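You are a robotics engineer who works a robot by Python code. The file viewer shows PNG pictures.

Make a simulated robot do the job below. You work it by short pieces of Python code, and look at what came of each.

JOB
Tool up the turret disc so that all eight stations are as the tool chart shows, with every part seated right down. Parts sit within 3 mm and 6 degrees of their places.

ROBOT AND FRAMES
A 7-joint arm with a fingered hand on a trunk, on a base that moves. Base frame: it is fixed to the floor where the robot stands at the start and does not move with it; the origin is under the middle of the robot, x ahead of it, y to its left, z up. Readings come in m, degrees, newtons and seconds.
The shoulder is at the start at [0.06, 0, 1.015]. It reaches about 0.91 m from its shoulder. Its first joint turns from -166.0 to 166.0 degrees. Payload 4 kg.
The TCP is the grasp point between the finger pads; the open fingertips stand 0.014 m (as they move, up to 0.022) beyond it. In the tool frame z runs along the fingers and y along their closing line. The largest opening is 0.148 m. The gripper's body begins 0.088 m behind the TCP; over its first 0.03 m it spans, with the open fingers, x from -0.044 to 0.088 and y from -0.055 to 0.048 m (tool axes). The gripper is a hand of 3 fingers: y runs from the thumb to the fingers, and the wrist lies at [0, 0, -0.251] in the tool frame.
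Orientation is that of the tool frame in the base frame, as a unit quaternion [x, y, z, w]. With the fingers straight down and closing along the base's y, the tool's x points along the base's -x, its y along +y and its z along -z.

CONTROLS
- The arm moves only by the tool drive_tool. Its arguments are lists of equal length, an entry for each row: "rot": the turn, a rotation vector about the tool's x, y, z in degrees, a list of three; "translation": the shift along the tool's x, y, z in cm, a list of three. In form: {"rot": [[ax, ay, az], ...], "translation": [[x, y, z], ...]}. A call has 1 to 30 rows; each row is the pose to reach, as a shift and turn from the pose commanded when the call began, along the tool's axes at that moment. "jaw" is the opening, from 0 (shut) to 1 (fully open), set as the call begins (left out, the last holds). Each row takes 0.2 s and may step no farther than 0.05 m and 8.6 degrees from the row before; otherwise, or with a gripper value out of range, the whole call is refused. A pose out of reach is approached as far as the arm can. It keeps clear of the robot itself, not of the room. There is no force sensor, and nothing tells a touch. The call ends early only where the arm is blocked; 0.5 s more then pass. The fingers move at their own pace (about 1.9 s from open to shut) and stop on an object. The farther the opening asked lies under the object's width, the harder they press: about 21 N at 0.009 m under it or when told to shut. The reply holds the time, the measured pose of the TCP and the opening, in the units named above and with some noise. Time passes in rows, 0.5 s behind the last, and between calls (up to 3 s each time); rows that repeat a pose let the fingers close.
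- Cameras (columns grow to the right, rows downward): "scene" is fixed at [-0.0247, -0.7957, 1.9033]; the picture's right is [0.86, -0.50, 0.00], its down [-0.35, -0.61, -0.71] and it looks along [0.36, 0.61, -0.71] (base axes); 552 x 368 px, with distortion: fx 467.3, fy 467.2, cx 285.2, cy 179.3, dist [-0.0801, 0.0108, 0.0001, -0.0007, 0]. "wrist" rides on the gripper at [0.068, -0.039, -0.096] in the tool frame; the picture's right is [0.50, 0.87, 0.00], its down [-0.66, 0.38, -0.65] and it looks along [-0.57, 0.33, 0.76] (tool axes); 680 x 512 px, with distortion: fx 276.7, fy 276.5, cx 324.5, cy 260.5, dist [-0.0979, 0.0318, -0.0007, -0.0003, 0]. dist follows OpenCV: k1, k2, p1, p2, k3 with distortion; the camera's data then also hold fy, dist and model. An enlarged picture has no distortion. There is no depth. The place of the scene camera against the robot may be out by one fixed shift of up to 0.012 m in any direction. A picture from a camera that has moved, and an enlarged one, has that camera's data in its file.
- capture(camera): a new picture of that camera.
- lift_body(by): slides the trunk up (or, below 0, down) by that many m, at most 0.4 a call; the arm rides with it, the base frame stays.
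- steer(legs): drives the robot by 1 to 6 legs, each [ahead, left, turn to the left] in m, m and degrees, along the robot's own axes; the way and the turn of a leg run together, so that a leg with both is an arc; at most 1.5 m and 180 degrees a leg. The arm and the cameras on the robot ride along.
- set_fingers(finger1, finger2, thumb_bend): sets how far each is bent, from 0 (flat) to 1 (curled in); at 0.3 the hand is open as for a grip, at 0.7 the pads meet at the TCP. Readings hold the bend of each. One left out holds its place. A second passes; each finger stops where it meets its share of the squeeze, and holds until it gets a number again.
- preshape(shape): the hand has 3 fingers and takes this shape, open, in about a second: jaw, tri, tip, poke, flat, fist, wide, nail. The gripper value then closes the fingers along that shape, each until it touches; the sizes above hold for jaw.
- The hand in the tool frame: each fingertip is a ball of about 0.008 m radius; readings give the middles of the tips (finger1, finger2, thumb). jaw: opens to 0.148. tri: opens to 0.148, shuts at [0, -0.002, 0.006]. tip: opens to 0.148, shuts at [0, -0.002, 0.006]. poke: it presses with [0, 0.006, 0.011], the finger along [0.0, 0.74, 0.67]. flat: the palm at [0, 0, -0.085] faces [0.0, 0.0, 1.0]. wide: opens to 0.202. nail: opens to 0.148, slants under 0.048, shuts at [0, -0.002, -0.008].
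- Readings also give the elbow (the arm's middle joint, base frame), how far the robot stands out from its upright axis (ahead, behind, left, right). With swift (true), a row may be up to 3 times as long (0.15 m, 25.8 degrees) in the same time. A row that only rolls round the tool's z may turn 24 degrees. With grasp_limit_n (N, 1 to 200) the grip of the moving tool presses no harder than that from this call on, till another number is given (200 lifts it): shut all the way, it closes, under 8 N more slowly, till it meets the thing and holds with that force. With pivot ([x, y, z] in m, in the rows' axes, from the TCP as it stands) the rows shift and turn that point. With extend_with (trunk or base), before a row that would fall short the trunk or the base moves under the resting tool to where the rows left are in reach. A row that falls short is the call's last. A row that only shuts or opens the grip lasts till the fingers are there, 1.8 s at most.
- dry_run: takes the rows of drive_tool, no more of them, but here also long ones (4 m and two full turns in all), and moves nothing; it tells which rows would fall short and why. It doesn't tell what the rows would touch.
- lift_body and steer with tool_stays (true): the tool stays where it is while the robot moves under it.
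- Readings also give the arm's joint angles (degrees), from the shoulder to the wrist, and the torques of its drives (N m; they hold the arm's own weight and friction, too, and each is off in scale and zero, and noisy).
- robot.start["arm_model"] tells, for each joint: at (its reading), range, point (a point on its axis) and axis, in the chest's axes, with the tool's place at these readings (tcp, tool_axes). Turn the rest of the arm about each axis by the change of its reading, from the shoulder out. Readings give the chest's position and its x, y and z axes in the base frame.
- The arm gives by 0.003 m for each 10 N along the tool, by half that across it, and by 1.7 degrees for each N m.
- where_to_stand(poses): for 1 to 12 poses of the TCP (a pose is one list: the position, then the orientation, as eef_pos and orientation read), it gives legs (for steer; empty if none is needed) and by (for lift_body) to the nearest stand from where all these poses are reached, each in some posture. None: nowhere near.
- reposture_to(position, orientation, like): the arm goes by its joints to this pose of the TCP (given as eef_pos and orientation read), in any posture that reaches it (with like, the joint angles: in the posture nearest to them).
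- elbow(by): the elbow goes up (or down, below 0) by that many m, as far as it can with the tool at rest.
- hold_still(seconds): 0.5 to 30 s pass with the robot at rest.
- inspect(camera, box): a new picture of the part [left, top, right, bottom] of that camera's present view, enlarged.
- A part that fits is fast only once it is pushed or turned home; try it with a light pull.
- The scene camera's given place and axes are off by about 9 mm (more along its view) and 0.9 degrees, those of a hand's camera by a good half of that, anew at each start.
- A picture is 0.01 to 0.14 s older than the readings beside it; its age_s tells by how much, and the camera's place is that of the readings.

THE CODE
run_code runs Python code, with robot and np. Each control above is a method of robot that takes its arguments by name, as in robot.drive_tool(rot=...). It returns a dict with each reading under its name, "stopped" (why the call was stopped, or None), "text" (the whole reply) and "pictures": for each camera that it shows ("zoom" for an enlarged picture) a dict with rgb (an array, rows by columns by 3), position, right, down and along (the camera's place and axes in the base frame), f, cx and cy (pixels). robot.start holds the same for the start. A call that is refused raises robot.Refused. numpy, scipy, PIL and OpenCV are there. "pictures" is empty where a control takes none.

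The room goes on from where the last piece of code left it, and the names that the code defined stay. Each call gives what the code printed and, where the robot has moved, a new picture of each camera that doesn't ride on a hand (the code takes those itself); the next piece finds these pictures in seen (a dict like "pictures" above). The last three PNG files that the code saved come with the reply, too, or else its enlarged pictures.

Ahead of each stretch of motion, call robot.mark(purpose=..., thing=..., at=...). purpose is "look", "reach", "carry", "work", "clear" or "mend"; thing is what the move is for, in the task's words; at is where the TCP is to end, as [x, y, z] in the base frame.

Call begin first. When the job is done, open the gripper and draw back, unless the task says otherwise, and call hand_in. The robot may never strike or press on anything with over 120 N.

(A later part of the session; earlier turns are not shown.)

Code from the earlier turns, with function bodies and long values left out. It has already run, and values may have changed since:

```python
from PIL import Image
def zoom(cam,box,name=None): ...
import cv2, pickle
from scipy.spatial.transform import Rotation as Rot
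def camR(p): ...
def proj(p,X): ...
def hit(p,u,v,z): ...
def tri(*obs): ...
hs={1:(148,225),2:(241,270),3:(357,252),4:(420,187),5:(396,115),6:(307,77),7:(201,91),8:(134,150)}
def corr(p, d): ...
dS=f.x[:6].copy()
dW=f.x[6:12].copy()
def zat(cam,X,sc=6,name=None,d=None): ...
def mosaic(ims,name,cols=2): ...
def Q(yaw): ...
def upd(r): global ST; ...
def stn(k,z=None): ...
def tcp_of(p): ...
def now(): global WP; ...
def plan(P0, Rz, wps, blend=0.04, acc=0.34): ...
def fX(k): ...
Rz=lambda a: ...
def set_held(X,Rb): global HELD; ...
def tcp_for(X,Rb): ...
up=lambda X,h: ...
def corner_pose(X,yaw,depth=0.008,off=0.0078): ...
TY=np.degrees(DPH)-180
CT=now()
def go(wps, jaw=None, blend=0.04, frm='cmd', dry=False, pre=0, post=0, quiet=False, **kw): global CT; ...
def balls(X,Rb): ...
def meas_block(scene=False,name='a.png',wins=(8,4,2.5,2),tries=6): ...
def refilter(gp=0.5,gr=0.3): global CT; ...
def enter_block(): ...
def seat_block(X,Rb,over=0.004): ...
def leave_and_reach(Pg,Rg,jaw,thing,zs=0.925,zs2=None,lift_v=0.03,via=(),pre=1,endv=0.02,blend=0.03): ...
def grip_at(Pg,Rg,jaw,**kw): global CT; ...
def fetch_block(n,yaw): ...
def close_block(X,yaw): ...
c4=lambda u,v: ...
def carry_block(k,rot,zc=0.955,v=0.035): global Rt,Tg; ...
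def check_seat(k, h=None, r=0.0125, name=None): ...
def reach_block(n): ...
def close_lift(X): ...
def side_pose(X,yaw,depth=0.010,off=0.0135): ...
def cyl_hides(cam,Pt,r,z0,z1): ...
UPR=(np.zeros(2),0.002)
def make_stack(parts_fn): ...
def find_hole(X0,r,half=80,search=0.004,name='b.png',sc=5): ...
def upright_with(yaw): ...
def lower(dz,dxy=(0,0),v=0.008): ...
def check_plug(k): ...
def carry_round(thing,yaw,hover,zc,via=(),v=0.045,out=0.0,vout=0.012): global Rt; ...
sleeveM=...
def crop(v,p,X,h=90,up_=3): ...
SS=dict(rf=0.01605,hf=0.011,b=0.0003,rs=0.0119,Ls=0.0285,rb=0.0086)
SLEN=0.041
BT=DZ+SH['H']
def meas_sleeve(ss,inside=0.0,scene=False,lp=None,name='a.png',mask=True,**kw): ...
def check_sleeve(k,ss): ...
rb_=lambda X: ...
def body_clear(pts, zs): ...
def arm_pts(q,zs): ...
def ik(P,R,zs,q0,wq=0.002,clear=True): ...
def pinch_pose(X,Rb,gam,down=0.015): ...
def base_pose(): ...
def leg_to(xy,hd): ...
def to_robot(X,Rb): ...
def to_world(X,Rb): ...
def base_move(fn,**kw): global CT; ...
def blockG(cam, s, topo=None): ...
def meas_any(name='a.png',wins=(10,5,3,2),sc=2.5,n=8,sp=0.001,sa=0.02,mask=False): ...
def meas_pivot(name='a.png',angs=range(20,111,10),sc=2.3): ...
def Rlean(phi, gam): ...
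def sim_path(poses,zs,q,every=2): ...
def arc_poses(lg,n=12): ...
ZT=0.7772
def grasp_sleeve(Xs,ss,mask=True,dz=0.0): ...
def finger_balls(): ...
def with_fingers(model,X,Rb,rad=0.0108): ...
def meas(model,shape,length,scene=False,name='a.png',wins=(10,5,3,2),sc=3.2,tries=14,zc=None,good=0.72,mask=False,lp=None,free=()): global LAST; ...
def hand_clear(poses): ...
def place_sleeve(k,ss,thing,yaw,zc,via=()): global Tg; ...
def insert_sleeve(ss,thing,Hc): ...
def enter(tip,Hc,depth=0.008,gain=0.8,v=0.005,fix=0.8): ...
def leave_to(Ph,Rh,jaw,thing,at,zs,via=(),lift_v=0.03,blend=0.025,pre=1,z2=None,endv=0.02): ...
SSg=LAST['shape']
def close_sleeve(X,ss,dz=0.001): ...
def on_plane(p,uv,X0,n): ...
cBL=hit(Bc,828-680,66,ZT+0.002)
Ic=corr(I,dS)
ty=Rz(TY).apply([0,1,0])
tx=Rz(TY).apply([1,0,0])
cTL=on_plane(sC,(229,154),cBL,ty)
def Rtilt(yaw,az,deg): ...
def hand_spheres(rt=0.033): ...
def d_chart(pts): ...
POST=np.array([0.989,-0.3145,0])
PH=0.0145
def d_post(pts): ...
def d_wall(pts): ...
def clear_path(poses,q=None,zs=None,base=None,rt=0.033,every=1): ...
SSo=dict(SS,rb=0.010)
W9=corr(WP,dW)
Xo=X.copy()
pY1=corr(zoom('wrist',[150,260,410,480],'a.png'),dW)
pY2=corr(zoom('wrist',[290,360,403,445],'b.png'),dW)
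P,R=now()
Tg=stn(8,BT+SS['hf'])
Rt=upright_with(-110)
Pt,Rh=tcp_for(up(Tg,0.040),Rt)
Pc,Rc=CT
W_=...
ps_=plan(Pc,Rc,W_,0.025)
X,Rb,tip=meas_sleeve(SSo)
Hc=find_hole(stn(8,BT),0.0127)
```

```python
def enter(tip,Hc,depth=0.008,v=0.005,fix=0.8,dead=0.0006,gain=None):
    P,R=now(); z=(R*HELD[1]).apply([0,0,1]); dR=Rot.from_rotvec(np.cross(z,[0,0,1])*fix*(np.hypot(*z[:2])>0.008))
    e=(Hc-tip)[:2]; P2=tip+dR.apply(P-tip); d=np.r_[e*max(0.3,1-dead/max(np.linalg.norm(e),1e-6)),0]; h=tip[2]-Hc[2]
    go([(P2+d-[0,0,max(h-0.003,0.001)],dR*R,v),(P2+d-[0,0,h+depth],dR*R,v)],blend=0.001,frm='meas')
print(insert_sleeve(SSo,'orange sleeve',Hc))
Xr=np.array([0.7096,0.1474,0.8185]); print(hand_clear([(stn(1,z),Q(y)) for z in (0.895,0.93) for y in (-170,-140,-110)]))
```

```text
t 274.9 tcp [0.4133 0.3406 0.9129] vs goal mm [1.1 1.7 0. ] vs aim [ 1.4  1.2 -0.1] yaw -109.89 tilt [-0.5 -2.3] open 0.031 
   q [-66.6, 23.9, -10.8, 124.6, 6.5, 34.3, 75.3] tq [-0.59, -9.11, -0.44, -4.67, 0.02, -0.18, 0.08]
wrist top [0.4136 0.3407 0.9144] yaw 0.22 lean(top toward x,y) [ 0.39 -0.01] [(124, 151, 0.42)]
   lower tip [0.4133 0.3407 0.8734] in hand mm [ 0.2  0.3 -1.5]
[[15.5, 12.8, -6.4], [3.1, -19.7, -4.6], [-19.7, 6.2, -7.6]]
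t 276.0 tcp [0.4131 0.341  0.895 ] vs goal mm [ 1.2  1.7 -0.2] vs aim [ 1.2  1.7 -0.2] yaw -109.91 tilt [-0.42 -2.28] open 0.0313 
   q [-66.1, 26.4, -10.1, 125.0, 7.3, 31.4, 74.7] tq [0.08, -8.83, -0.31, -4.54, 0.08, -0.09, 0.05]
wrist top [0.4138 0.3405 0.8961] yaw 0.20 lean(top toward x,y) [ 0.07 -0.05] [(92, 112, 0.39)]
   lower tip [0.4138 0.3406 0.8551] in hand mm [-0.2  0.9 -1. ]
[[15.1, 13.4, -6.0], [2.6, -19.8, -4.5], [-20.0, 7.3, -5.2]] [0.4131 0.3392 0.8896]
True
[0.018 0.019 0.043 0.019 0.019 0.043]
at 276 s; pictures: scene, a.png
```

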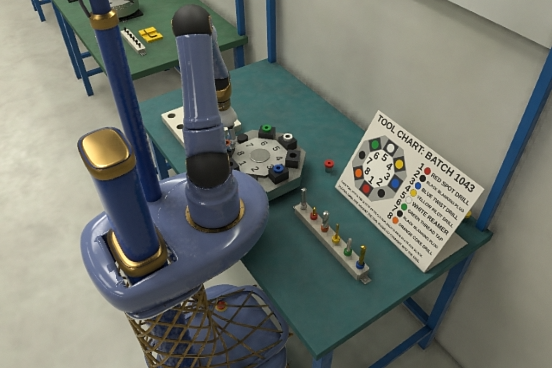

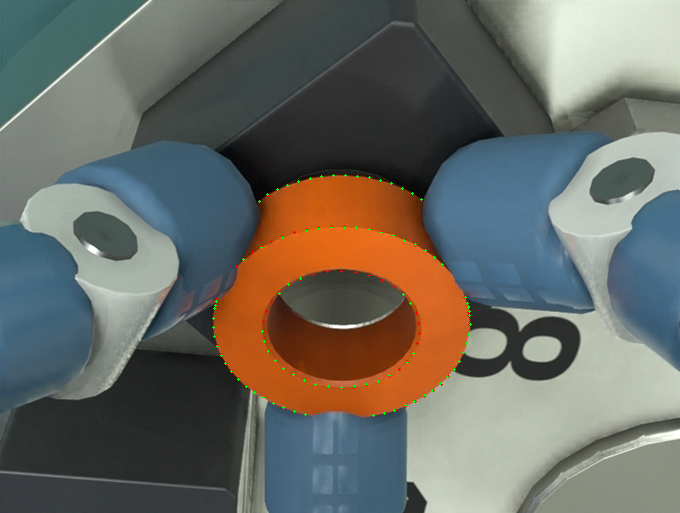

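```python
pWl=corr(zoom('scene',[400,290,492,351],'a.png'),dS); pWl2=corr(zoom('scene',[440,190,532,251],'b.png'),dS)
def link_pt(p,tcp,uv,ang,off):
    P,R=tcp; u=R.apply([np.cos(np.radians(ang)),np.sin(np.radians(ang)),0]); z=R.apply([0,0,1]); n=np.cross(u,z); n*=np.sign(n@(p['position']-P))
    Y=on_plane(p,uv,P+n*off,n)-P; return round(Y@u,4),round(Y@z,4)
raw=dict(W9); Rc_=camR(W9)@Rot.from_rotvec(dW[3:]).as_matrix().T; raw['position']=W9['position']-Rc_@dW[:3]; raw['right'],raw['down'],raw['along']=Rc_.T; T9=tcp_of(raw)
for off in (0.010,0.012):
    print(off,'thumb knuckle',link_pt(W9,T9,(131,243),270,off),'distal',link_pt(W9,T9,(229,215),270,off-.001),'f1 knuckle',link_pt(W9,T9,(501,246),30,off),'distal',link_pt(W9,T9,(429,201),30,off-.001))
print('f1 knuckle outer',link_pt(W9,T9,(543,252),30,0.010),'thumb',link_pt(W9,T9,(89,250),270,0.010))
print('gusset edge',on_plane(pY1,(383,270),[0.882,-0.265,0],ty),on_plane(pY1,(305,485),[0.882,-0.265,0],ty),'left',on_plane(pY1,(218,503),[0.863,-0.009,0],ty))
print('table back edge',hit(W9,594,0,ZT),hit(W9,470,215,ZT),hit(pY2,520,0,ZT),hit(pY2,400,197,ZT))
```

```text
0.01 thumb knuckle (np.float64(0.0592), np.float64(-0.0442)) distal (np.float64(0.0415), np.float64(-0.0155)) f1 knuckle (np.float64(0.0576), np.float64(-0.0435)) distal (np.float64(0.0483), np.float64(-0.011))
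0.012 thumb knuckle (np.float64(0.0585), np.float64(-0.046)) distal (np.float64(0.0414), np.float64(-0.0183)) f1 knuckle (np.float64(0.0569), np.float64(-0.0454)) distal (np.float64(0.048), np.float64(-0.0139))
f1 knuckle outer (np.float64(0.0641), np.float64(-0.0498)) thumb (np.float64(0.0651), np.float64(-0.0506))
gusset edge [ 0.8819 -0.265   0.7802] [ 0.8455 -0.2675  0.9082] left [ 0.8239 -0.0116  0.9311]
table back edge [0.964  0.2229 0.7772] [0.9745 0.1035 0.7772] [ 0.9897 -0.1556  0.7772] [ 1.0005 -0.3105  0.7772]
at 276 s; pictures: a.png, b.png
```

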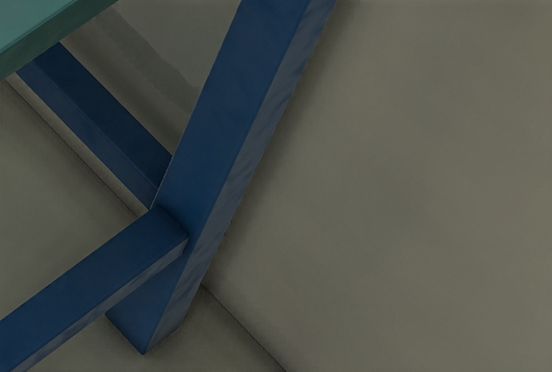

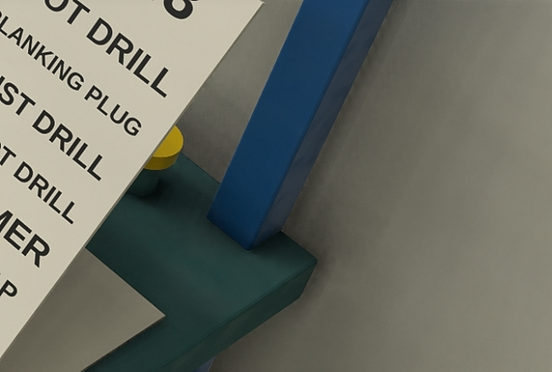

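```python
import inspect as _insp
print(now()); print(CT)
```

```text
(array([0.4131, 0.341 , 0.895 ]), Rotation.from_matrix(array([[ 0.3403,  0.9403, -0.0073],
                            [ 0.9395, -0.3403, -0.0398],
                            [-0.0399,  0.0067, -0.9992]])))
(array([0.4118, 0.3393, 0.8953]), Rotation.from_matrix(array([[ 0.3414,  0.9399, -0.0109],
                            [ 0.939 , -0.3415, -0.0409],
                            [-0.0422,  0.0037, -0.9991]])))
at 276 s; pictures: none, as the robot has not moved
```

```python
r=robot.capture(camera='scene'); pS=r['pictures']['scene']
Image.fromarray(cv2.resize(pS['rgb'],None,fx=2,fy=2,interpolation=cv2.INTER_CUBIC)).save('a.png')
Xy=np.array([0.957,-0.267,0.8185])
print(proj(corr(pS,dS),Xy))
p1=zat('scene',up(Xy,0.05),3.0,'b.png')
p2=zat('scene',Xy,6.0,'c.png')
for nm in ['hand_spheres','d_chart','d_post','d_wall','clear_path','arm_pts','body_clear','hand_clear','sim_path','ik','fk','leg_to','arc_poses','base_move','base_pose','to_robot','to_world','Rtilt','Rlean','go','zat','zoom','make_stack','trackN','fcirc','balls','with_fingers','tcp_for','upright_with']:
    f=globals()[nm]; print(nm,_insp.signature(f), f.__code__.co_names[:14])
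```

```text
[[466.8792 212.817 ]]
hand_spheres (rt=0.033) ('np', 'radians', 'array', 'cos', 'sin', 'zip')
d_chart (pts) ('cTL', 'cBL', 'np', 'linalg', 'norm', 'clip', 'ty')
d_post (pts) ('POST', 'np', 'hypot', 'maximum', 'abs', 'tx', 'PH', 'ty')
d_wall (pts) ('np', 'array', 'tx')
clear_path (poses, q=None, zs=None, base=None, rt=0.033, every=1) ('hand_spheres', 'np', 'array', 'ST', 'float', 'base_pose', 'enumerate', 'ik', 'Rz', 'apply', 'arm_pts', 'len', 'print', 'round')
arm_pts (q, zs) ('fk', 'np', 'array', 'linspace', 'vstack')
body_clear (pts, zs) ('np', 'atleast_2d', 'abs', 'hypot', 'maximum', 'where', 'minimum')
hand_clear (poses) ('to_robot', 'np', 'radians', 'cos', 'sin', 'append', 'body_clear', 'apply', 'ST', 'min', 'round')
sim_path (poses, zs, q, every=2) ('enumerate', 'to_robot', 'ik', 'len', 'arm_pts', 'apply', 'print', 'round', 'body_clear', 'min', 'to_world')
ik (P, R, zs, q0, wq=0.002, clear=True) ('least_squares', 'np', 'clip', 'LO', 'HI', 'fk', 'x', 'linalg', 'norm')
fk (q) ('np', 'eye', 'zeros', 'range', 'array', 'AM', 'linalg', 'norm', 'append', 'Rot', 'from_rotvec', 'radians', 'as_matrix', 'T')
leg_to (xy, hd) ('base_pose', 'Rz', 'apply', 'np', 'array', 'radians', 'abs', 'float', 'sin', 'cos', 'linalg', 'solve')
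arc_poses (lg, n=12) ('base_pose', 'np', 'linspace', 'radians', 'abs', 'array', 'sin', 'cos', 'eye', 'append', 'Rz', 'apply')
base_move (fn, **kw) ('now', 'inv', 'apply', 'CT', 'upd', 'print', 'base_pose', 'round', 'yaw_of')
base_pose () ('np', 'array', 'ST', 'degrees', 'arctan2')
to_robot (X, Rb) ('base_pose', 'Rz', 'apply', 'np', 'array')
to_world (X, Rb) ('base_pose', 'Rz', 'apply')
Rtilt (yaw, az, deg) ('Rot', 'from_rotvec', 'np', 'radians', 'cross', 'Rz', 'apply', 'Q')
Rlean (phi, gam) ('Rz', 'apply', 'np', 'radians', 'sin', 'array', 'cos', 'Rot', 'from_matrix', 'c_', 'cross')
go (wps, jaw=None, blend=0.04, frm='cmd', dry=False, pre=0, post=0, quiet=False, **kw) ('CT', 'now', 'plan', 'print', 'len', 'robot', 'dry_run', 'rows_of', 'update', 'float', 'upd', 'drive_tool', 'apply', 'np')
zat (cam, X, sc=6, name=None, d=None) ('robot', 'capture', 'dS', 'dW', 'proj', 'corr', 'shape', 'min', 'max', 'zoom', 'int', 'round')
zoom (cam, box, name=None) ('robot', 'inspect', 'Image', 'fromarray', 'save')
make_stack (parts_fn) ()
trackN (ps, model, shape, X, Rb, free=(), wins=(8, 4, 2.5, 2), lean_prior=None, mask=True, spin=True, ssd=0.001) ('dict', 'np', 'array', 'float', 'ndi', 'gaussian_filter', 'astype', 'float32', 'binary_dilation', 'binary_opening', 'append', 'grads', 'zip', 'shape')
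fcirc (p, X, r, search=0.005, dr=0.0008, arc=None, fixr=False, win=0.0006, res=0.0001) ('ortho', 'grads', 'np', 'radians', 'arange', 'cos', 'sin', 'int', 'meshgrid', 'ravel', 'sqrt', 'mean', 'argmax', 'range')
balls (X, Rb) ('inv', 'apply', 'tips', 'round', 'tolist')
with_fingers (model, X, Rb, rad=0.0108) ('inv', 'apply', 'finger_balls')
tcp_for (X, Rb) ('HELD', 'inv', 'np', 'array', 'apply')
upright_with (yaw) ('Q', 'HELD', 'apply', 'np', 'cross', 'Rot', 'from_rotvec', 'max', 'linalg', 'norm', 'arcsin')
at 276 s; pictures: a.png, b.png, c.png
```

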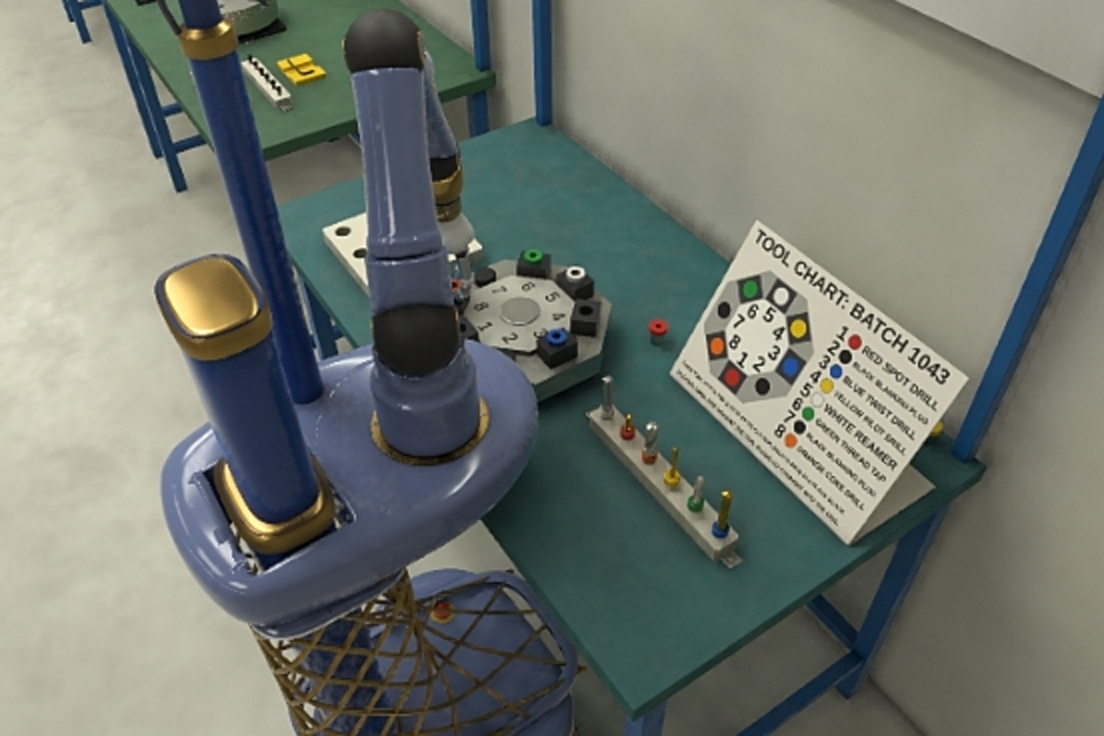

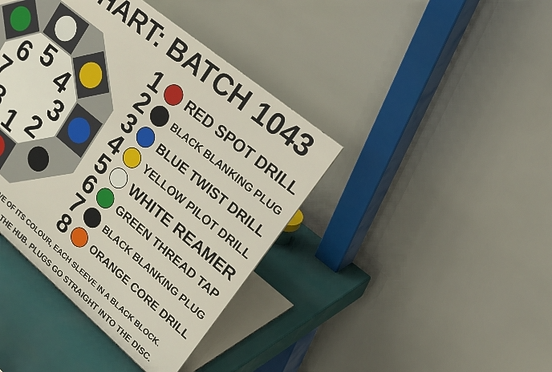

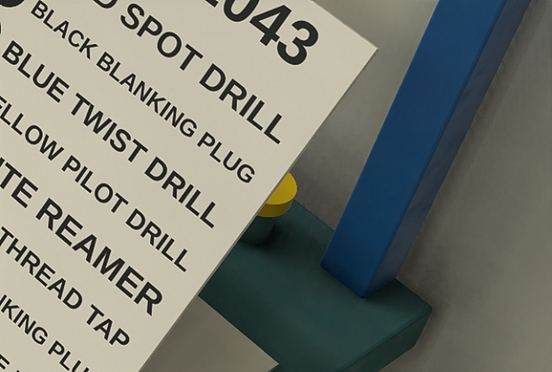

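```python
pc=corr(pWl,dS)
for uv in [(203,284),(287,370),(8,82),(135,215)]:
    print(uv, hit(pc,uv,0.0))
pc2=corr(pWl2,dS)
for uv in [(207,215),(248,250),(280,230)]:
    print(uv, hit(pc2,uv,ZT))
print(POST,PH,cTL,cBL,tx,ty)
hs=hand_spheres(0.03); print(type(hs),len(hs)); print(np.round(hs[0],3) if isinstance(hs,tuple) else np.round(hs,3))
if isinstance(hs,tuple): print(hs[1])
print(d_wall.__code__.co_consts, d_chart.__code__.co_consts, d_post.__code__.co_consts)
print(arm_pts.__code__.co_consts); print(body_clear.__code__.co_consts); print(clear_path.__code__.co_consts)
print({k:v for k,v in ST.items() if k not in('text','pictures')})
print(robot.start['arm_model'])
Image.fromarray(pWl['rgb']).save('a.png')
```

```text
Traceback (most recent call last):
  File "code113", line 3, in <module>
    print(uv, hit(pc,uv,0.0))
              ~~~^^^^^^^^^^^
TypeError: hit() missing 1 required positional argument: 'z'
at 276 s; pictures: none, as the robot has not moved
```

```python
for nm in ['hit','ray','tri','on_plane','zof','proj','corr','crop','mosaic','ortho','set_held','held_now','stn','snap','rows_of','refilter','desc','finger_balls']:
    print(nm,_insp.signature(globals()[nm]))
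pc=corr(pWl,dS)
for uv in [(203,284),(287,370),(8,82),(135,215)]:
    print(uv, hit(pc,*uv,0.0))
pc2=corr(pWl2,dS)
for uv in [(207,215),(248,250),(280,230)]:
    print(uv, hit(pc2,*uv,ZT))
print(POST,PH,cTL,cBL,tx,ty)
hs=hand_spheres(0.03); print(type(hs),len(hs)); print(np.round(hs[0],3) if isinstance(hs,tuple) else np.round(hs,3))
if isinstance(hs,tuple): print(hs[1])
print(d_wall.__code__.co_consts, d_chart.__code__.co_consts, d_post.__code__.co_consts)
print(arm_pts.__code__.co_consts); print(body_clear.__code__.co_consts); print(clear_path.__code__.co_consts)
print({k:v for k,v in ST.items() if k not in('text','pictures')})
print(robot.start['arm_model'])
Image.fromarray(pWl['rgb']).save('a.png')
```

```text
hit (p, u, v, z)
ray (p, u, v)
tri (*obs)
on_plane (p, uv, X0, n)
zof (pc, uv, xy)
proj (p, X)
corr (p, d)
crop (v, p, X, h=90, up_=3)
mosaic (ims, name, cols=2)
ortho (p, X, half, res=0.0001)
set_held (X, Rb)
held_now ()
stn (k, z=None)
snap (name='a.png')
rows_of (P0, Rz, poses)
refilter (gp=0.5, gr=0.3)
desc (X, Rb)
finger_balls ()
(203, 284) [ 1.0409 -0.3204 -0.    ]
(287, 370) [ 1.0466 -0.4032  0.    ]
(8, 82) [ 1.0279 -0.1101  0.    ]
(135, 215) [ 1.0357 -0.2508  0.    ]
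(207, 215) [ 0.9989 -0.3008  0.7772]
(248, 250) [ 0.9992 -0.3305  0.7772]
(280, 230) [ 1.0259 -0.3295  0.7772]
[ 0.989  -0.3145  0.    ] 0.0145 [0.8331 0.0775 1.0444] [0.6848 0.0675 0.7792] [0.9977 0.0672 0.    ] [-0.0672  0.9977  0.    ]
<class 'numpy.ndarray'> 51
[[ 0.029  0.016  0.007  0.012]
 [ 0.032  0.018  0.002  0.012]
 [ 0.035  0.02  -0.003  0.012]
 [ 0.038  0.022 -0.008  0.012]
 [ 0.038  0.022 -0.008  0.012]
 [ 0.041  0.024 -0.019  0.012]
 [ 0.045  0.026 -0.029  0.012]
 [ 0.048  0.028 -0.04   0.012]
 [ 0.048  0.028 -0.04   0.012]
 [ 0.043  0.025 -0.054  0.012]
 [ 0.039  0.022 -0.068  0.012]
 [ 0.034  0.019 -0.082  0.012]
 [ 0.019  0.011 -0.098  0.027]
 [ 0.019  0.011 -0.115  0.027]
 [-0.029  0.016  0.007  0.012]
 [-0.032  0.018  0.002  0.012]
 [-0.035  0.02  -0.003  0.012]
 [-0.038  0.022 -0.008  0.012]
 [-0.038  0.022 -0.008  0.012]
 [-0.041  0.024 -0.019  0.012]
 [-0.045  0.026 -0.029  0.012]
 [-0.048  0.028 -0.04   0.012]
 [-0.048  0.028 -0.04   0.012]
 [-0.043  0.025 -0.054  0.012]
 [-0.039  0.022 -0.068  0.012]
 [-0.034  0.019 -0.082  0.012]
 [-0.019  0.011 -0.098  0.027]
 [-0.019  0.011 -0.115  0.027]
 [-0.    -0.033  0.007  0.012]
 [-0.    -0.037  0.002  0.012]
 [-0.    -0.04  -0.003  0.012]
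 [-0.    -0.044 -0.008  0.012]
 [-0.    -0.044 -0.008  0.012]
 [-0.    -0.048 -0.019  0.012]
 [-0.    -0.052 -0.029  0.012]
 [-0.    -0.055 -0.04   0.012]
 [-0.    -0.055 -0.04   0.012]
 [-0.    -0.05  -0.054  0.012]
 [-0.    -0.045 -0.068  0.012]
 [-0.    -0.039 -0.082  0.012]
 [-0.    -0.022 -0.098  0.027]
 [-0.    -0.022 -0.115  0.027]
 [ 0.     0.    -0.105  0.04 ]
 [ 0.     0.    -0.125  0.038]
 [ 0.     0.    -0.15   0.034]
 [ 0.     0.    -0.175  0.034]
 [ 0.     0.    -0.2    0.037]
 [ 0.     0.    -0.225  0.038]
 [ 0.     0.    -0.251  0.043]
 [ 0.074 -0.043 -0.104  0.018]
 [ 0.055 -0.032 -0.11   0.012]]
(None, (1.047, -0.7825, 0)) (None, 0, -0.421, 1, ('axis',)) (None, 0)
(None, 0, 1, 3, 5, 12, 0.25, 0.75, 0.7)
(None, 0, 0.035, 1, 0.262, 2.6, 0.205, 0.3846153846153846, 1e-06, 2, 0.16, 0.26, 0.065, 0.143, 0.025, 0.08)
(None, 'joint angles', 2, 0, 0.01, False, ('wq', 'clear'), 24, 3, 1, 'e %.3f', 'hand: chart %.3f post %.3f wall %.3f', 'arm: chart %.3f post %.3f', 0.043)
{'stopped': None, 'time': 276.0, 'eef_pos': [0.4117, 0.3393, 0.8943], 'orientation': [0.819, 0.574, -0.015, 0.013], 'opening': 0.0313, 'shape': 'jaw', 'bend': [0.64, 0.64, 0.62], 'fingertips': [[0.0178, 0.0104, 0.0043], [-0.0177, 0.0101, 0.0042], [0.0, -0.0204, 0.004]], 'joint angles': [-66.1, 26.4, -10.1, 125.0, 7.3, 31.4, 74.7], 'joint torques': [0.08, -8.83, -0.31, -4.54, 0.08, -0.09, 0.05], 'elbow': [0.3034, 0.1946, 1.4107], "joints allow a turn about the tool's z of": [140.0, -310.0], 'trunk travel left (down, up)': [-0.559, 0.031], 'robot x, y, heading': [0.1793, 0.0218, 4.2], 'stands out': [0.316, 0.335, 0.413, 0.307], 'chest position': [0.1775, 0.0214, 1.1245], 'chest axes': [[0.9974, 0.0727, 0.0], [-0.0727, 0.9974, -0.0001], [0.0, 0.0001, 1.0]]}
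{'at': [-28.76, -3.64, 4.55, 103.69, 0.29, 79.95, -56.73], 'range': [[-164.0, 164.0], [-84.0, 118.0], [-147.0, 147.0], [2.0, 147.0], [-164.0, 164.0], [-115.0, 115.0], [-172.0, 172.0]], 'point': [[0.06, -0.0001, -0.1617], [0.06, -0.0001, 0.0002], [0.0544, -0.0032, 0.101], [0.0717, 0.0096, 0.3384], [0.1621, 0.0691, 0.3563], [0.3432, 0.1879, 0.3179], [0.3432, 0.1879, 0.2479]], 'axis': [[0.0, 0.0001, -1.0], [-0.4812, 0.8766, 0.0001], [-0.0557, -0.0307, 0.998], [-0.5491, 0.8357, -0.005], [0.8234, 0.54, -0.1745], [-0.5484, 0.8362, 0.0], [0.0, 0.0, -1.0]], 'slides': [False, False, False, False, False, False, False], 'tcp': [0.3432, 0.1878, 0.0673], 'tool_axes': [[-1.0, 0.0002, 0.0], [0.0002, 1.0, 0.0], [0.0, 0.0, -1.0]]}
at 276 s; pictures: a.png
```

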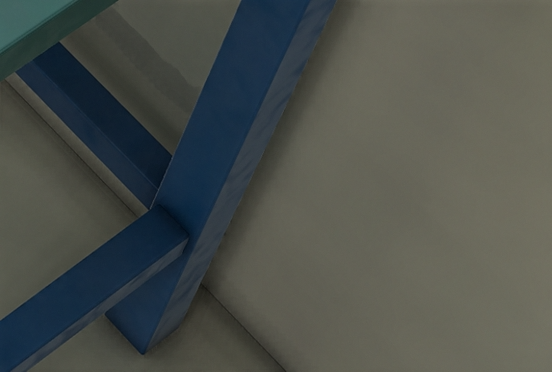

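```python
pa=corr(p2,dS)
for uv in [(321,267),(363,297),(395,276),(431,308),(280,188)]:
    print(uv, hit(pa,*uv,ZT), hit(pa,*uv,0.8185))
pw=corr(zat('scene',np.array([1.02,-0.3,0.0]),6,'b.png'),dS)
print(np.abs(pWl['position']-pw['position']).max(), np.abs(pWl['position']-pS['position']).max(), np.abs(pWl2['position']-pS['position']).max(), dS)
big=cv2.resize(p2['rgb'][120:340,200:460],None,fx=4,fy=4,interpolation=cv2.INTER_CUBIC)
big=np.clip(big.astype(float)*1.6,0,255).astype(np.uint8)
def drawc(im,pc,C,r,off=(0,0),s=1,col=(255,0,255)):
    a=np.radians(np.arange(0,360,6)); uv=proj(pc,np.array(C)+r*np.c_[np.cos(a),np.sin(a),0*a])
    for u,v in uv: cv2.circle(im,(int(round((u-off[0]+.5)*s-.5)),int(round((v-off[1]+.5)*s-.5))),1,col,-1)
drawc(big,pa,Xy,0.016,(200,120),4); drawc(big,pa,up(Xy,-0.011),0.016,(200,120),4)
for sx in(-1,1):
    for sy in(-1,1): drawc(big,pa,POST+sx*PH*tx+sy*PH*ty+[0,0,ZT],0.001,(200,120),4)
Image.fromarray(big).save('a.png')
```

```text
(321, 267) [ 0.9734 -0.3026  0.7772] [ 0.9371 -0.3209  0.8185]
(363, 297) [ 0.9771 -0.3291  0.7772] [ 0.9407 -0.3465  0.8185]
(395, 276) [ 1.0036 -0.3276  0.7772] [ 0.9661 -0.345   0.8185]
(431, 308) [ 1.0031 -0.3531  0.7772] [ 0.9657 -0.3696  0.8185]
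(280, 188) [ 0.9972 -0.2498  0.7772] [ 0.96   -0.27    0.8185]
0.0 0.014373844527023838 0.014373844527023838 [ 0.0021 -0.0001 -0.0202  0.0081  0.0041  0.0021]
at 276 s; pictures: b.png, a.png
```

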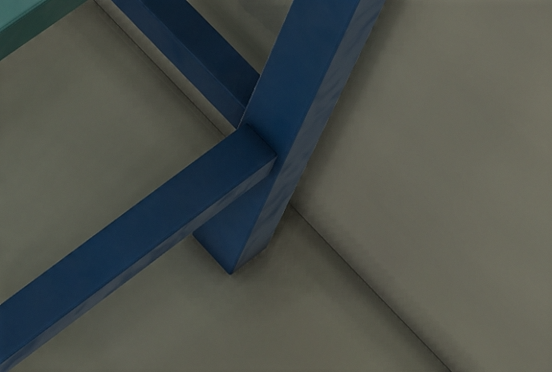

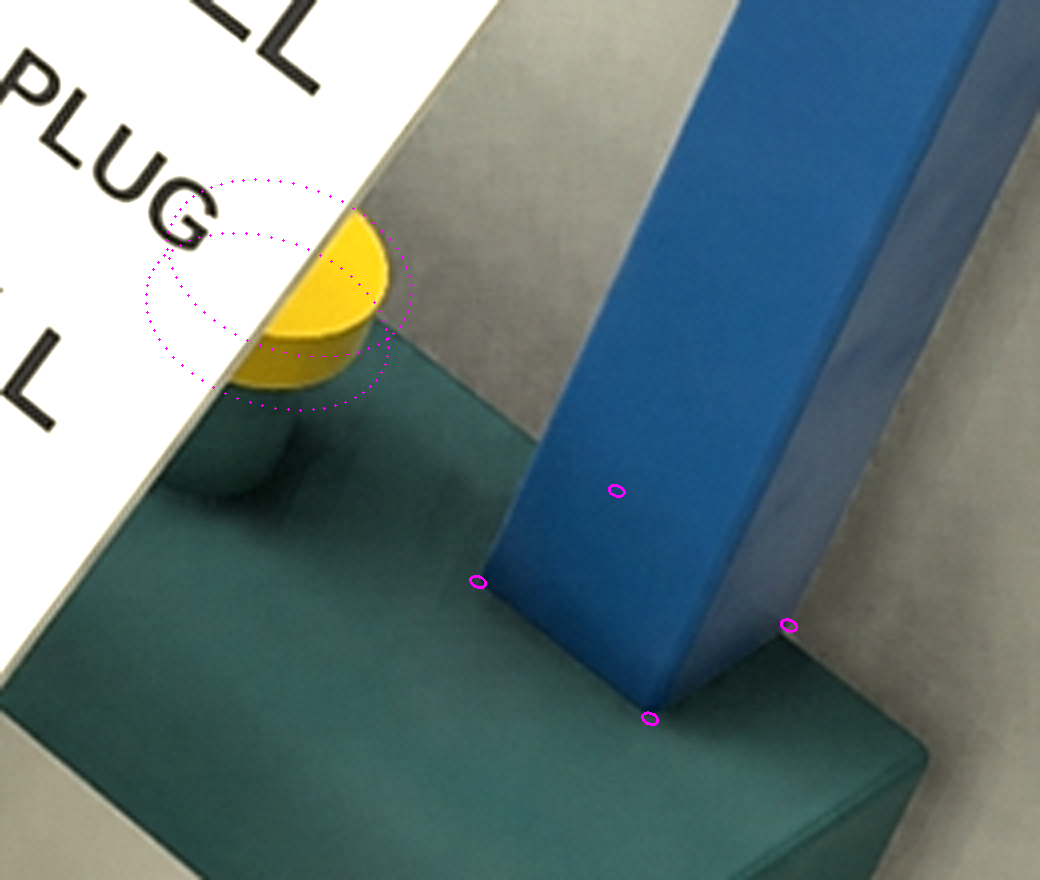

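```python
from scipy.optimize import least_squares
pts=np.array([(355,211),(378,238),(388,270),(382,298),(365,316),(320,334),(290,337),(265,335)],float)
uv=(pts+.5)/4-.5+[200,120]
W=np.array([hit(pa,*a,0.8185) for a in uv])
s=least_squares(lambda c:np.linalg.norm(W[:,:2]-c,axis=1)-0.016,[0.957,-0.26]); print('sleeve',s.x,(s.fun*1000).round(2))
Xy=np.r_[s.x,0.8185]
for a in [(483,585),(655,712),(780,633),(928,755),(378,320),(535,440)]:
    print(a,hit(pa,*((np.array(a)+.5)/4-.5+[200,120]),ZT))
for uv in [(203,284),(287,370),(8,82),(135,215)]: print('wall',hit(pWl,*uv,0.0))
for uv in [(290,205),(451,371),(100,5),(222,133)]: print('wall',hit(pw,*uv,0.0))
print('leg foot',[hit(pw,*uv,0.0) for uv in [(193,235),(231,274),(265,250)]])
```

```text
sleeve [ 0.9567 -0.2629] [-0.21  0.1   0.16  0.13 -0.12 -0.27 -0.02  0.18]
(483, 585) [ 0.9737 -0.3018  0.7772]
(655, 712) [ 0.977  -0.3295  0.7772]
(780, 633) [ 1.0024 -0.3284  0.7772]
(928, 755) [ 1.0032 -0.3535  0.7772]
(378, 320) [ 0.9975 -0.26    0.7772]
(535, 440) [ 0.9997 -0.2869  0.7772]
wall [ 1.0213 -0.3204  0.    ]
wall [ 1.0275 -0.402   0.    ]
wall [ 1.0068 -0.1131  0.    ]
wall [ 1.0156 -0.2517  0.    ]
wall [ 1.0197 -0.3213  0.    ]
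wall [ 1.0308 -0.4745  0.    ]
wall [ 1.0075 -0.1182  0.    ]
wall [ 1.0157 -0.251   0.    ]
leg foot [array([ 0.9401, -0.3022,  0.    ]), array([ 0.9437, -0.3394,  0.    ]), array([ 0.9785, -0.3383,  0.    ])]
at 276 s; pictures: none, as the robot has not moved
```

```python
POST=np.array([0.9882,-0.3148,0]); PH=0.0138
WALL0=np.array([1.0166,-0.263,0.0])
def d_wall(pts): return (WALL0-np.atleast_2d(pts))@tx
pc=corr(pS,dS)
for uv in [(895/2,0),(1103/2,100/2)]: print('board',on_plane(pc,np.array(uv),WALL0-0.02*tx,tx))
p=corr(zoom('scene',[90,250,330,368]),dS); im=np.clip(cv2.resize(p['rgb'],None,fx=2,fy=2).astype(float)*1.3,0,255).astype(np.uint8)
bp=base_pose(); print(bp)
b0=np.array(ST['chest position'])
for z,c in [(0.05,(255,0,255)),(0.3,(0,255,255))]: drawc(im,p,[b0[0],b0[1],z],0.32,s=2,col=c)
Image.fromarray(im).save('a.png')
# gusset
G0=np.array([0.884,-0.266,0.777]); G1=np.array([0.826,-0.269,0.985])
def d_gus(pts):
    out=[]
    for dy in (0,0.256):
        a=G0+dy*ty; b=G1+dy*ty; u=(b-a)/np.linalg.norm(b-a); n=np.cross(ty,u); n*=np.sign(n@tx)
        e=np.maximum((pts-a)@n,0); f=np.maximum(np.abs((pts-a)@ty)-0.004,0); g=np.maximum((pts-b)@u,0); out.append(np.sqrt(e*e+f*f+g*g))
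    return np.min(out,0)
def clr(P,R,rt):
    hs=hand_spheres(rt); W=P+R.apply(hs[:,:3])
    return np.array([(f(W)-hs[:,3]).min() for f in (d_chart,d_gus,d_post,d_wall)])
for rt in (0.029,0.031,0.033):
  for lean in (0,4,6,8,10,13):
    best=[]
    for yaw in range(-150,-100,2):
        for az in range(120,200,10):
            R=Rtilt(yaw,az,lean); P=up(Xy,-0.0055)-R.apply([0,0,0.0065]); c=clr(P,R,rt); best.append((c.min(),yaw,az,c))
    b=max(best,key=lambda t:t[0]); print(rt,lean,b[1],b[2],(b[3]*1000).round(1))
print(Rtilt(-120,150,10).apply([0,0,-1]))
```

```text
board [0.9768 0.0297 1.3925]
board [ 0.9984 -0.291   1.3924]
(array([0.1775, 0.0214]), np.float64(4.168888944227067), np.float64(1.1245))
0.029 0 -122 120 [60.7 42.2 -2.5 -1.9]
0.029 4 -116 140 [48.1 37.5  3.1  3.1]
0.029 6 -118 180 [34.6 36.1  4.9  4.9]
0.029 8 -120 190 [25.9 35.9  6.2  5.8]
0.029 10 -122 190 [17.2 36.1  7.5  6.9]
0.029 13 -122 160 [ 8.3 36.8  7.9  8.5]
0.031 0 -122 120 [60.7 41.2 -2.5 -2.7]
0.031 4 -116 150 [46.2 36.2  3.   2.8]
0.031 6 -118 180 [34.6 35.8  4.5  4.2]
0.031 8 -120 190 [25.9 35.6  5.9  5.1]
0.031 10 -122 190 [17.2 35.8  7.   6.2]
0.031 13 -122 160 [ 8.3 36.5  7.4  7.8]
0.033 0 -120 120 [60.7 38.9 -3.  -2.5]
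0.033 4 -116 160 [44.7 34.8  2.6  2.4]
0.033 6 -118 190 [34.7 35.1  3.8  3.5]
0.033 8 -118 160 [28.6 34.9  4.4  4.6]
0.033 10 -120 170 [18.1 35.   5.6  5.9]
0.033 13 -122 160 [ 8.3 36.1  7.   7.1]
[-0.1504  0.0868  0.9848]
at 276 s; pictures: a.png
```

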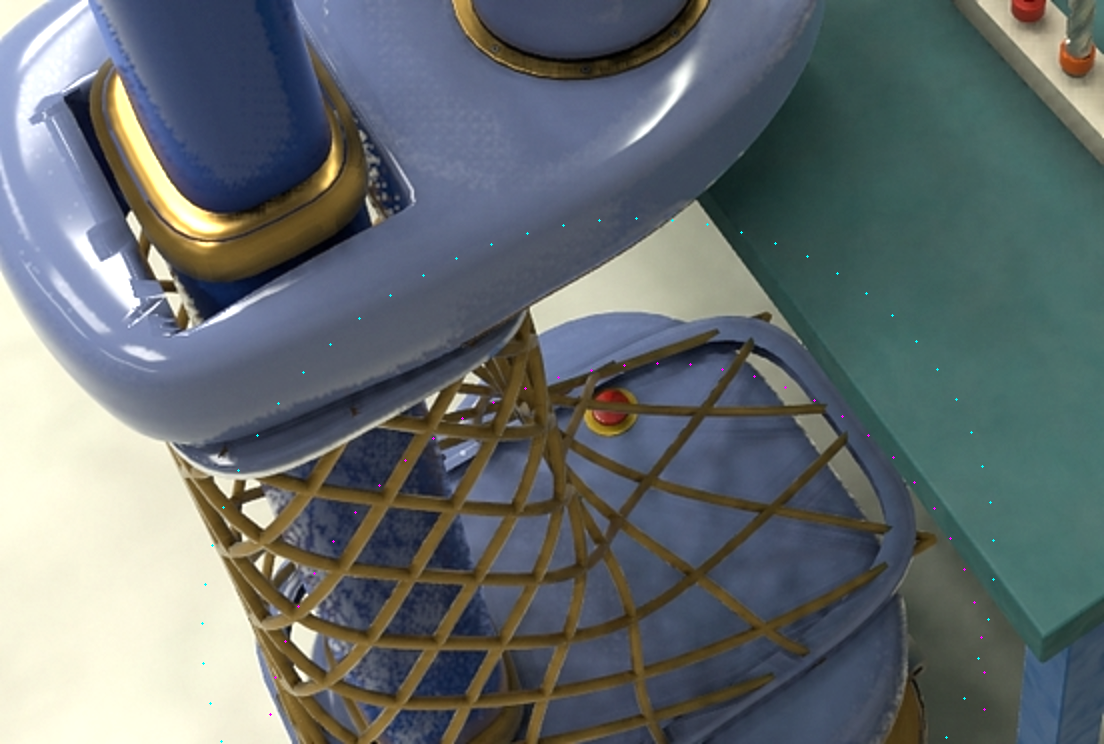

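```python
P,R=CT
Ptr=np.array([0.41,0.335,1.095]); Rtr=Q(-120)
robot.mark(purpose='clear',thing='orange sleeve',at=Ptr.tolist())
r=go([(up(P,0.04),R,0.03),(Ptr,Rtr,0.047)],jaw=0.32,pre=1,blend=0.02); refilter()
v1=check_sleeve(8,SSo); v2=check_sleeve(6,SSg); mosaic([v1,v2],'a.png',2)
pf=corr(robot.capture(camera='wrist')['pictures']['wrist'],dW); Image.fromarray(pf['rgb']).save('b.png')
print(ST['fingertips'],ST['stands out'])
P,R=now(); pwr=corr(zat('scene',P+R.apply([0,0,-0.16]),3.5,'c.png'),dS)
```

```text
t 279.0 tcp [0.4094 0.3351 1.0939] vs goal mm [-0.6  0.1 -1.1] vs aim [-0.6  0.1 -1.1] yaw -119.94 tilt [-0.03  0.08] open 0.0471 
   q [-69.3, 2.2, -13.0, 114.9, 0.7, 62.8, 90.0] tq [-0.07, -5.47, 0.09, -6.55, 0.01, 0.09, 0.02]
sleeve 8 top above nominal mm -0.2 [(105, 158, 0.46)]
sleeve 6 top above nominal mm 0.9 [(140, 158, 0.21)]
[[0.0269, 0.0152, 0.0058], [-0.027, 0.0155, 0.0066], [-0.0005, -0.032, 0.006]] [0.321, 0.335, 0.404, 0.307]
at 279 s; pictures: scene, a.png, b.png, c.png
```

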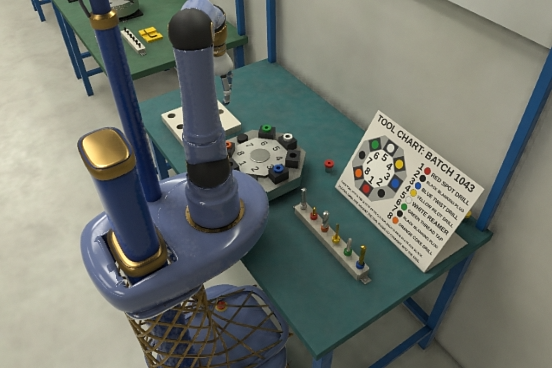

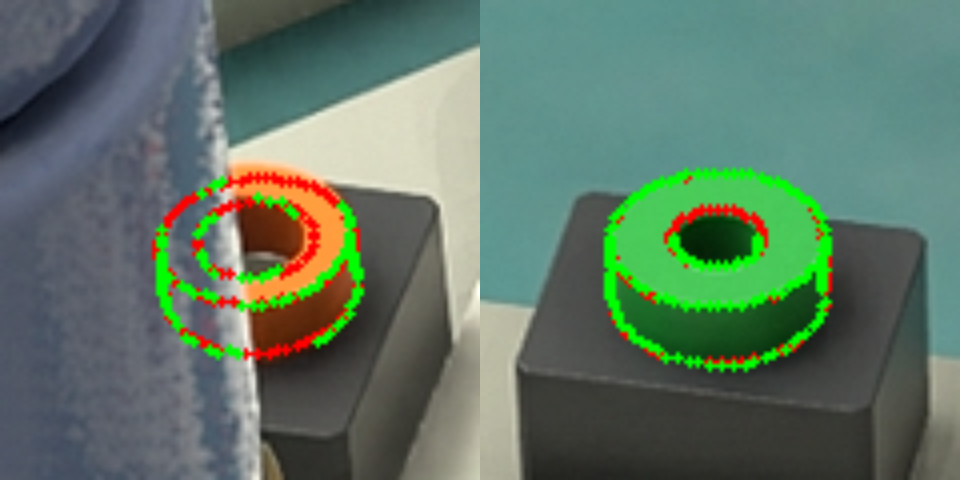

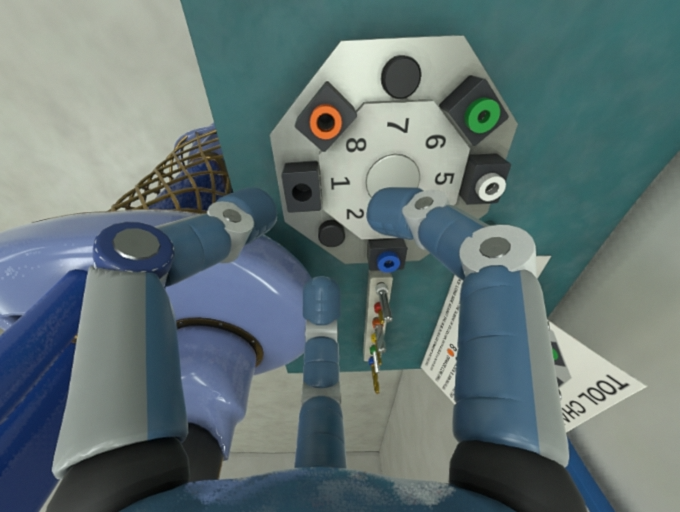

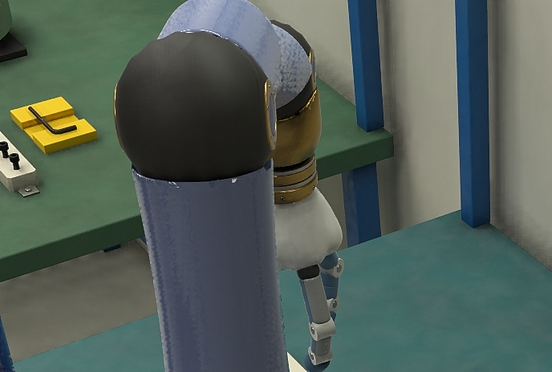

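```python
def uv2w(u,v): return (u*tx+v*ty)[:2]
def legs_through(pts,hd):
    xy,h,_=base_pose(); out=[]
    for i,p in enumerate(pts):
        if i==0: out.append([float(a) for a in leg_to(p,hd)])
        else:
            d=Rz(-hd).apply(np.r_[p-pts[i-1],0]); out.append([float(d[0]),float(d[1]),0.0])
    return out
lg=legs_through([uv2w(-0.07,-0.035),uv2w(-0.07,-0.775)],TY if 'TY' in globals() else 3.86); print(lg)
robot.mark(purpose='reach',thing='yellow sleeve',at=Xy.tolist())
r=base_move(robot.steer,legs=lg); print(r['stopped'] if r else None, ST['time'])
pf=corr(robot.capture(camera='wrist')['pictures']['wrist'],dW); Image.fromarray(pf['rgb']).save('b.png')
xy,h,zs=base_pose(); print('u,v',xy@tx[:2],xy@ty[:2],h)
P,R=now(); print(P); pwr=corr(zat('scene',P+R.apply([0,0,-0.1]),1.6,'c.png'),dS)
```

```text
[[-0.2486579982900599, -0.04373624281496555, -0.31303478218439196], [7.448967545023454e-18, -0.7400000000000001, 0.0]]
None base (array([-0.0165, -0.7681]), np.float64(4.381567639315506), np.float64(1.1246)) tcp [ 0.2147 -0.4529  1.0929] yaw -119.6 q [-69.3, 2.2, -13.0, 115.0, 0.7, 62.7, 90.0]
None 285.0
u,v -0.06811473664472206 -0.7652517511589374 4.381567639315506
[ 0.2147 -0.4529  1.0929]
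at 285 s; pictures: scene, b.png, c.png
```

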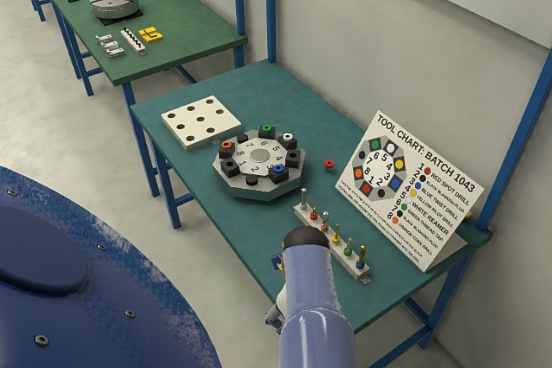

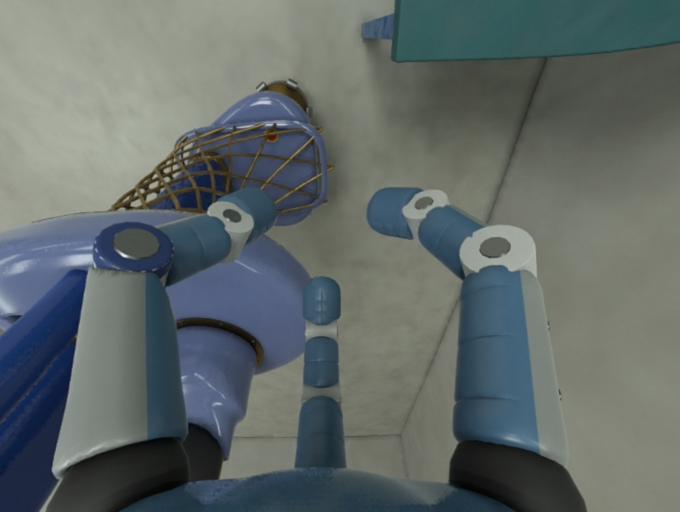

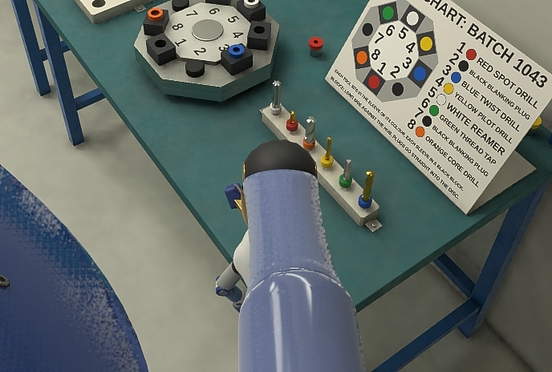

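```python
v1=check_sleeve(8,SSo); v2=check_sleeve(6,SSg); mosaic([v1,v2],'a.png',2)
lg=[[float(a) for a in leg_to(uv2w(0.575,-0.775),3.86)]]; print(lg)
r=base_move(robot.steer,legs=lg); print(r['stopped'] if r else None, ST['time'])
pf=corr(robot.capture(camera='wrist')['pictures']['wrist'],dW); Image.fromarray(pf['rgb']).save('b.png')
xy,h,zs=base_pose(); print('u,v',xy@tx[:2],xy@ty[:2],h)
P,R=now(); print(P); pwr=corr(zat('scene',P+R.apply([0,0,-0.14]),2.2,'c.png'),dS)
```

```text
sleeve 8 top above nominal mm 1.0 [(149, 158, 0.19)]
sleeve 6 top above nominal mm 0.9 [(136, 158, 0.2)]
[[0.6430650072526951, -0.012721872853420704, -0.521567639315506]]
None base (array([ 0.6255, -0.7382]), np.float64(3.4512455432768863), np.float64(1.1246)) tcp [ 0.8615 -0.4282  1.0937] yaw -120.5 q [-69.3, 2.2, -13.0, 115.0, 0.7, 62.7, 90.1]
None 290.0
u,v 0.5744426966078184 -0.7785917276172012 3.4512455432768863
[ 0.8615 -0.4282  1.0937]
at 290 s; pictures: scene, a.png, b.png, c.png
```

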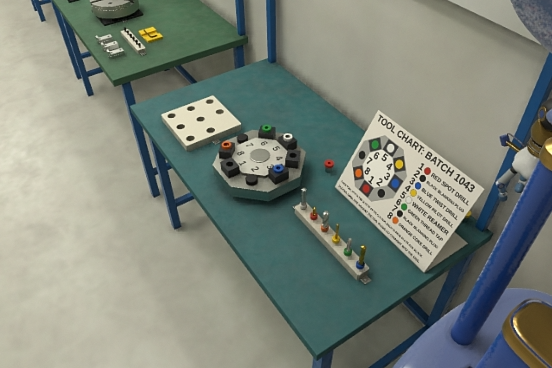

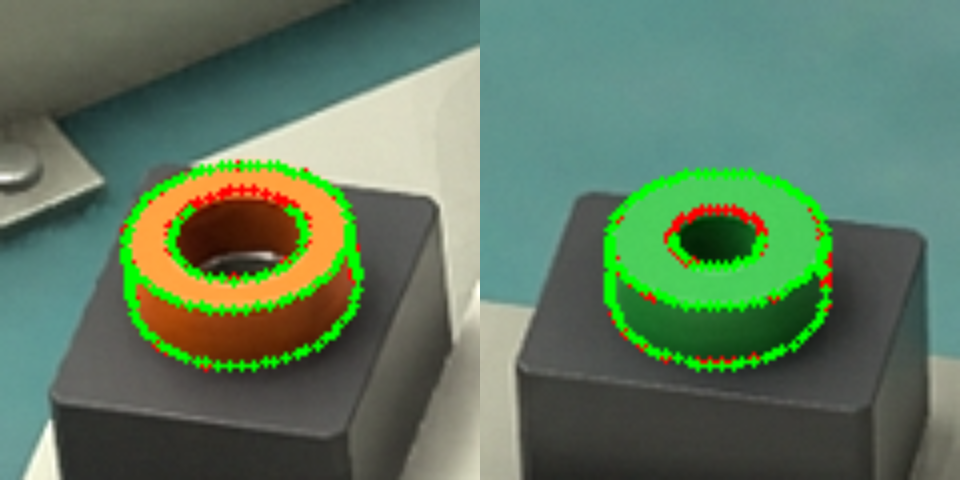

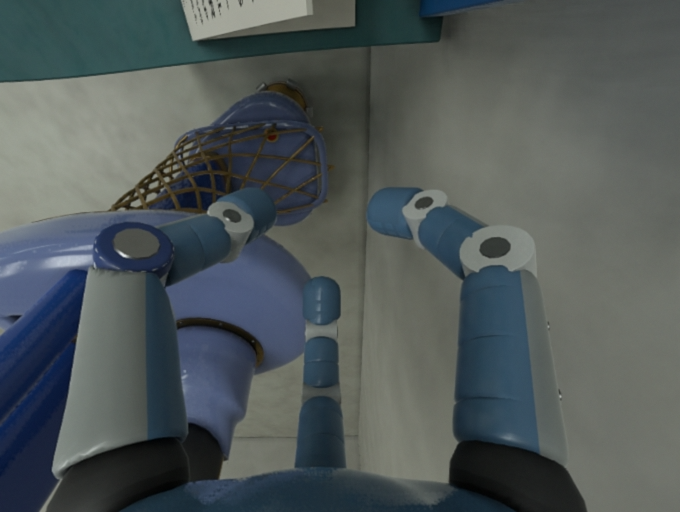

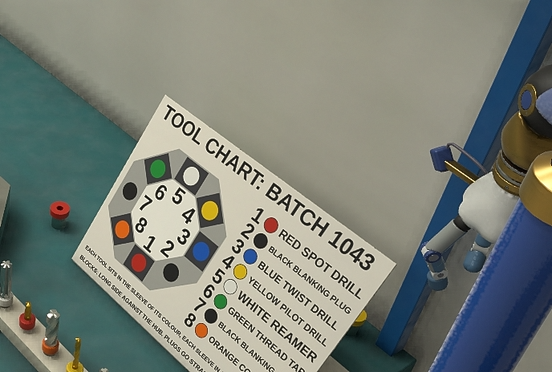

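```python
def draw_spheres(pc,P,R,rt,s=2,arm=True):
    im=np.clip(cv2.resize(pc['rgb'],None,fx=s,fy=s,interpolation=cv2.INTER_CUBIC).astype(float)*1.25,0,255).astype(np.uint8)
    hs=hand_spheres(rt); W=P+R.apply(hs[:,:3])
    for X,r_ in zip(W,hs[:,3]):
        u,v=proj(pc,X)[0]; rp=pc['f']*r_/((X-pc['position'])@pc['along'])
        cv2.circle(im,(int((u+.5)*s),int((v+.5)*s)),int(rp*s),(0,255,0),1)
    return im
p=corr(zoom('scene',[552-165,95,552,205]),dS); P,R=now()
im=draw_spheres(p,P,R,0.0315); raw=np.clip(cv2.resize(p['rgb'],None,fx=2,fy=2,interpolation=cv2.INTER_CUBIC).astype(float)*1.25,0,255).astype(np.uint8)
Image.fromarray(np.hstack([raw[:,500:],im[:,500:]])).save('a.png')
p=corr(zoom('wrist',[170,0,510,256]),dW); im=cv2.resize(p['rgb'],None,fx=1.5,fy=1.5)
for X in [[1.0032,-0.3535,ZT],[0.977,-0.3295,ZT],[1.0024,-0.3284,ZT],[0.858,-0.3425,1.044],[0.713,-0.352,0.779]]: drawc(im,p,X,0.001,s=1.5)
for y in np.arange(-0.4,-1.2,-0.1): drawc(im,p,WALL0+ty*(y+0.263),0.002,s=1.5)
Image.fromarray(im).save('b.png'); pB=p
```

```text
at 290 s; pictures: a.png, b.png
```

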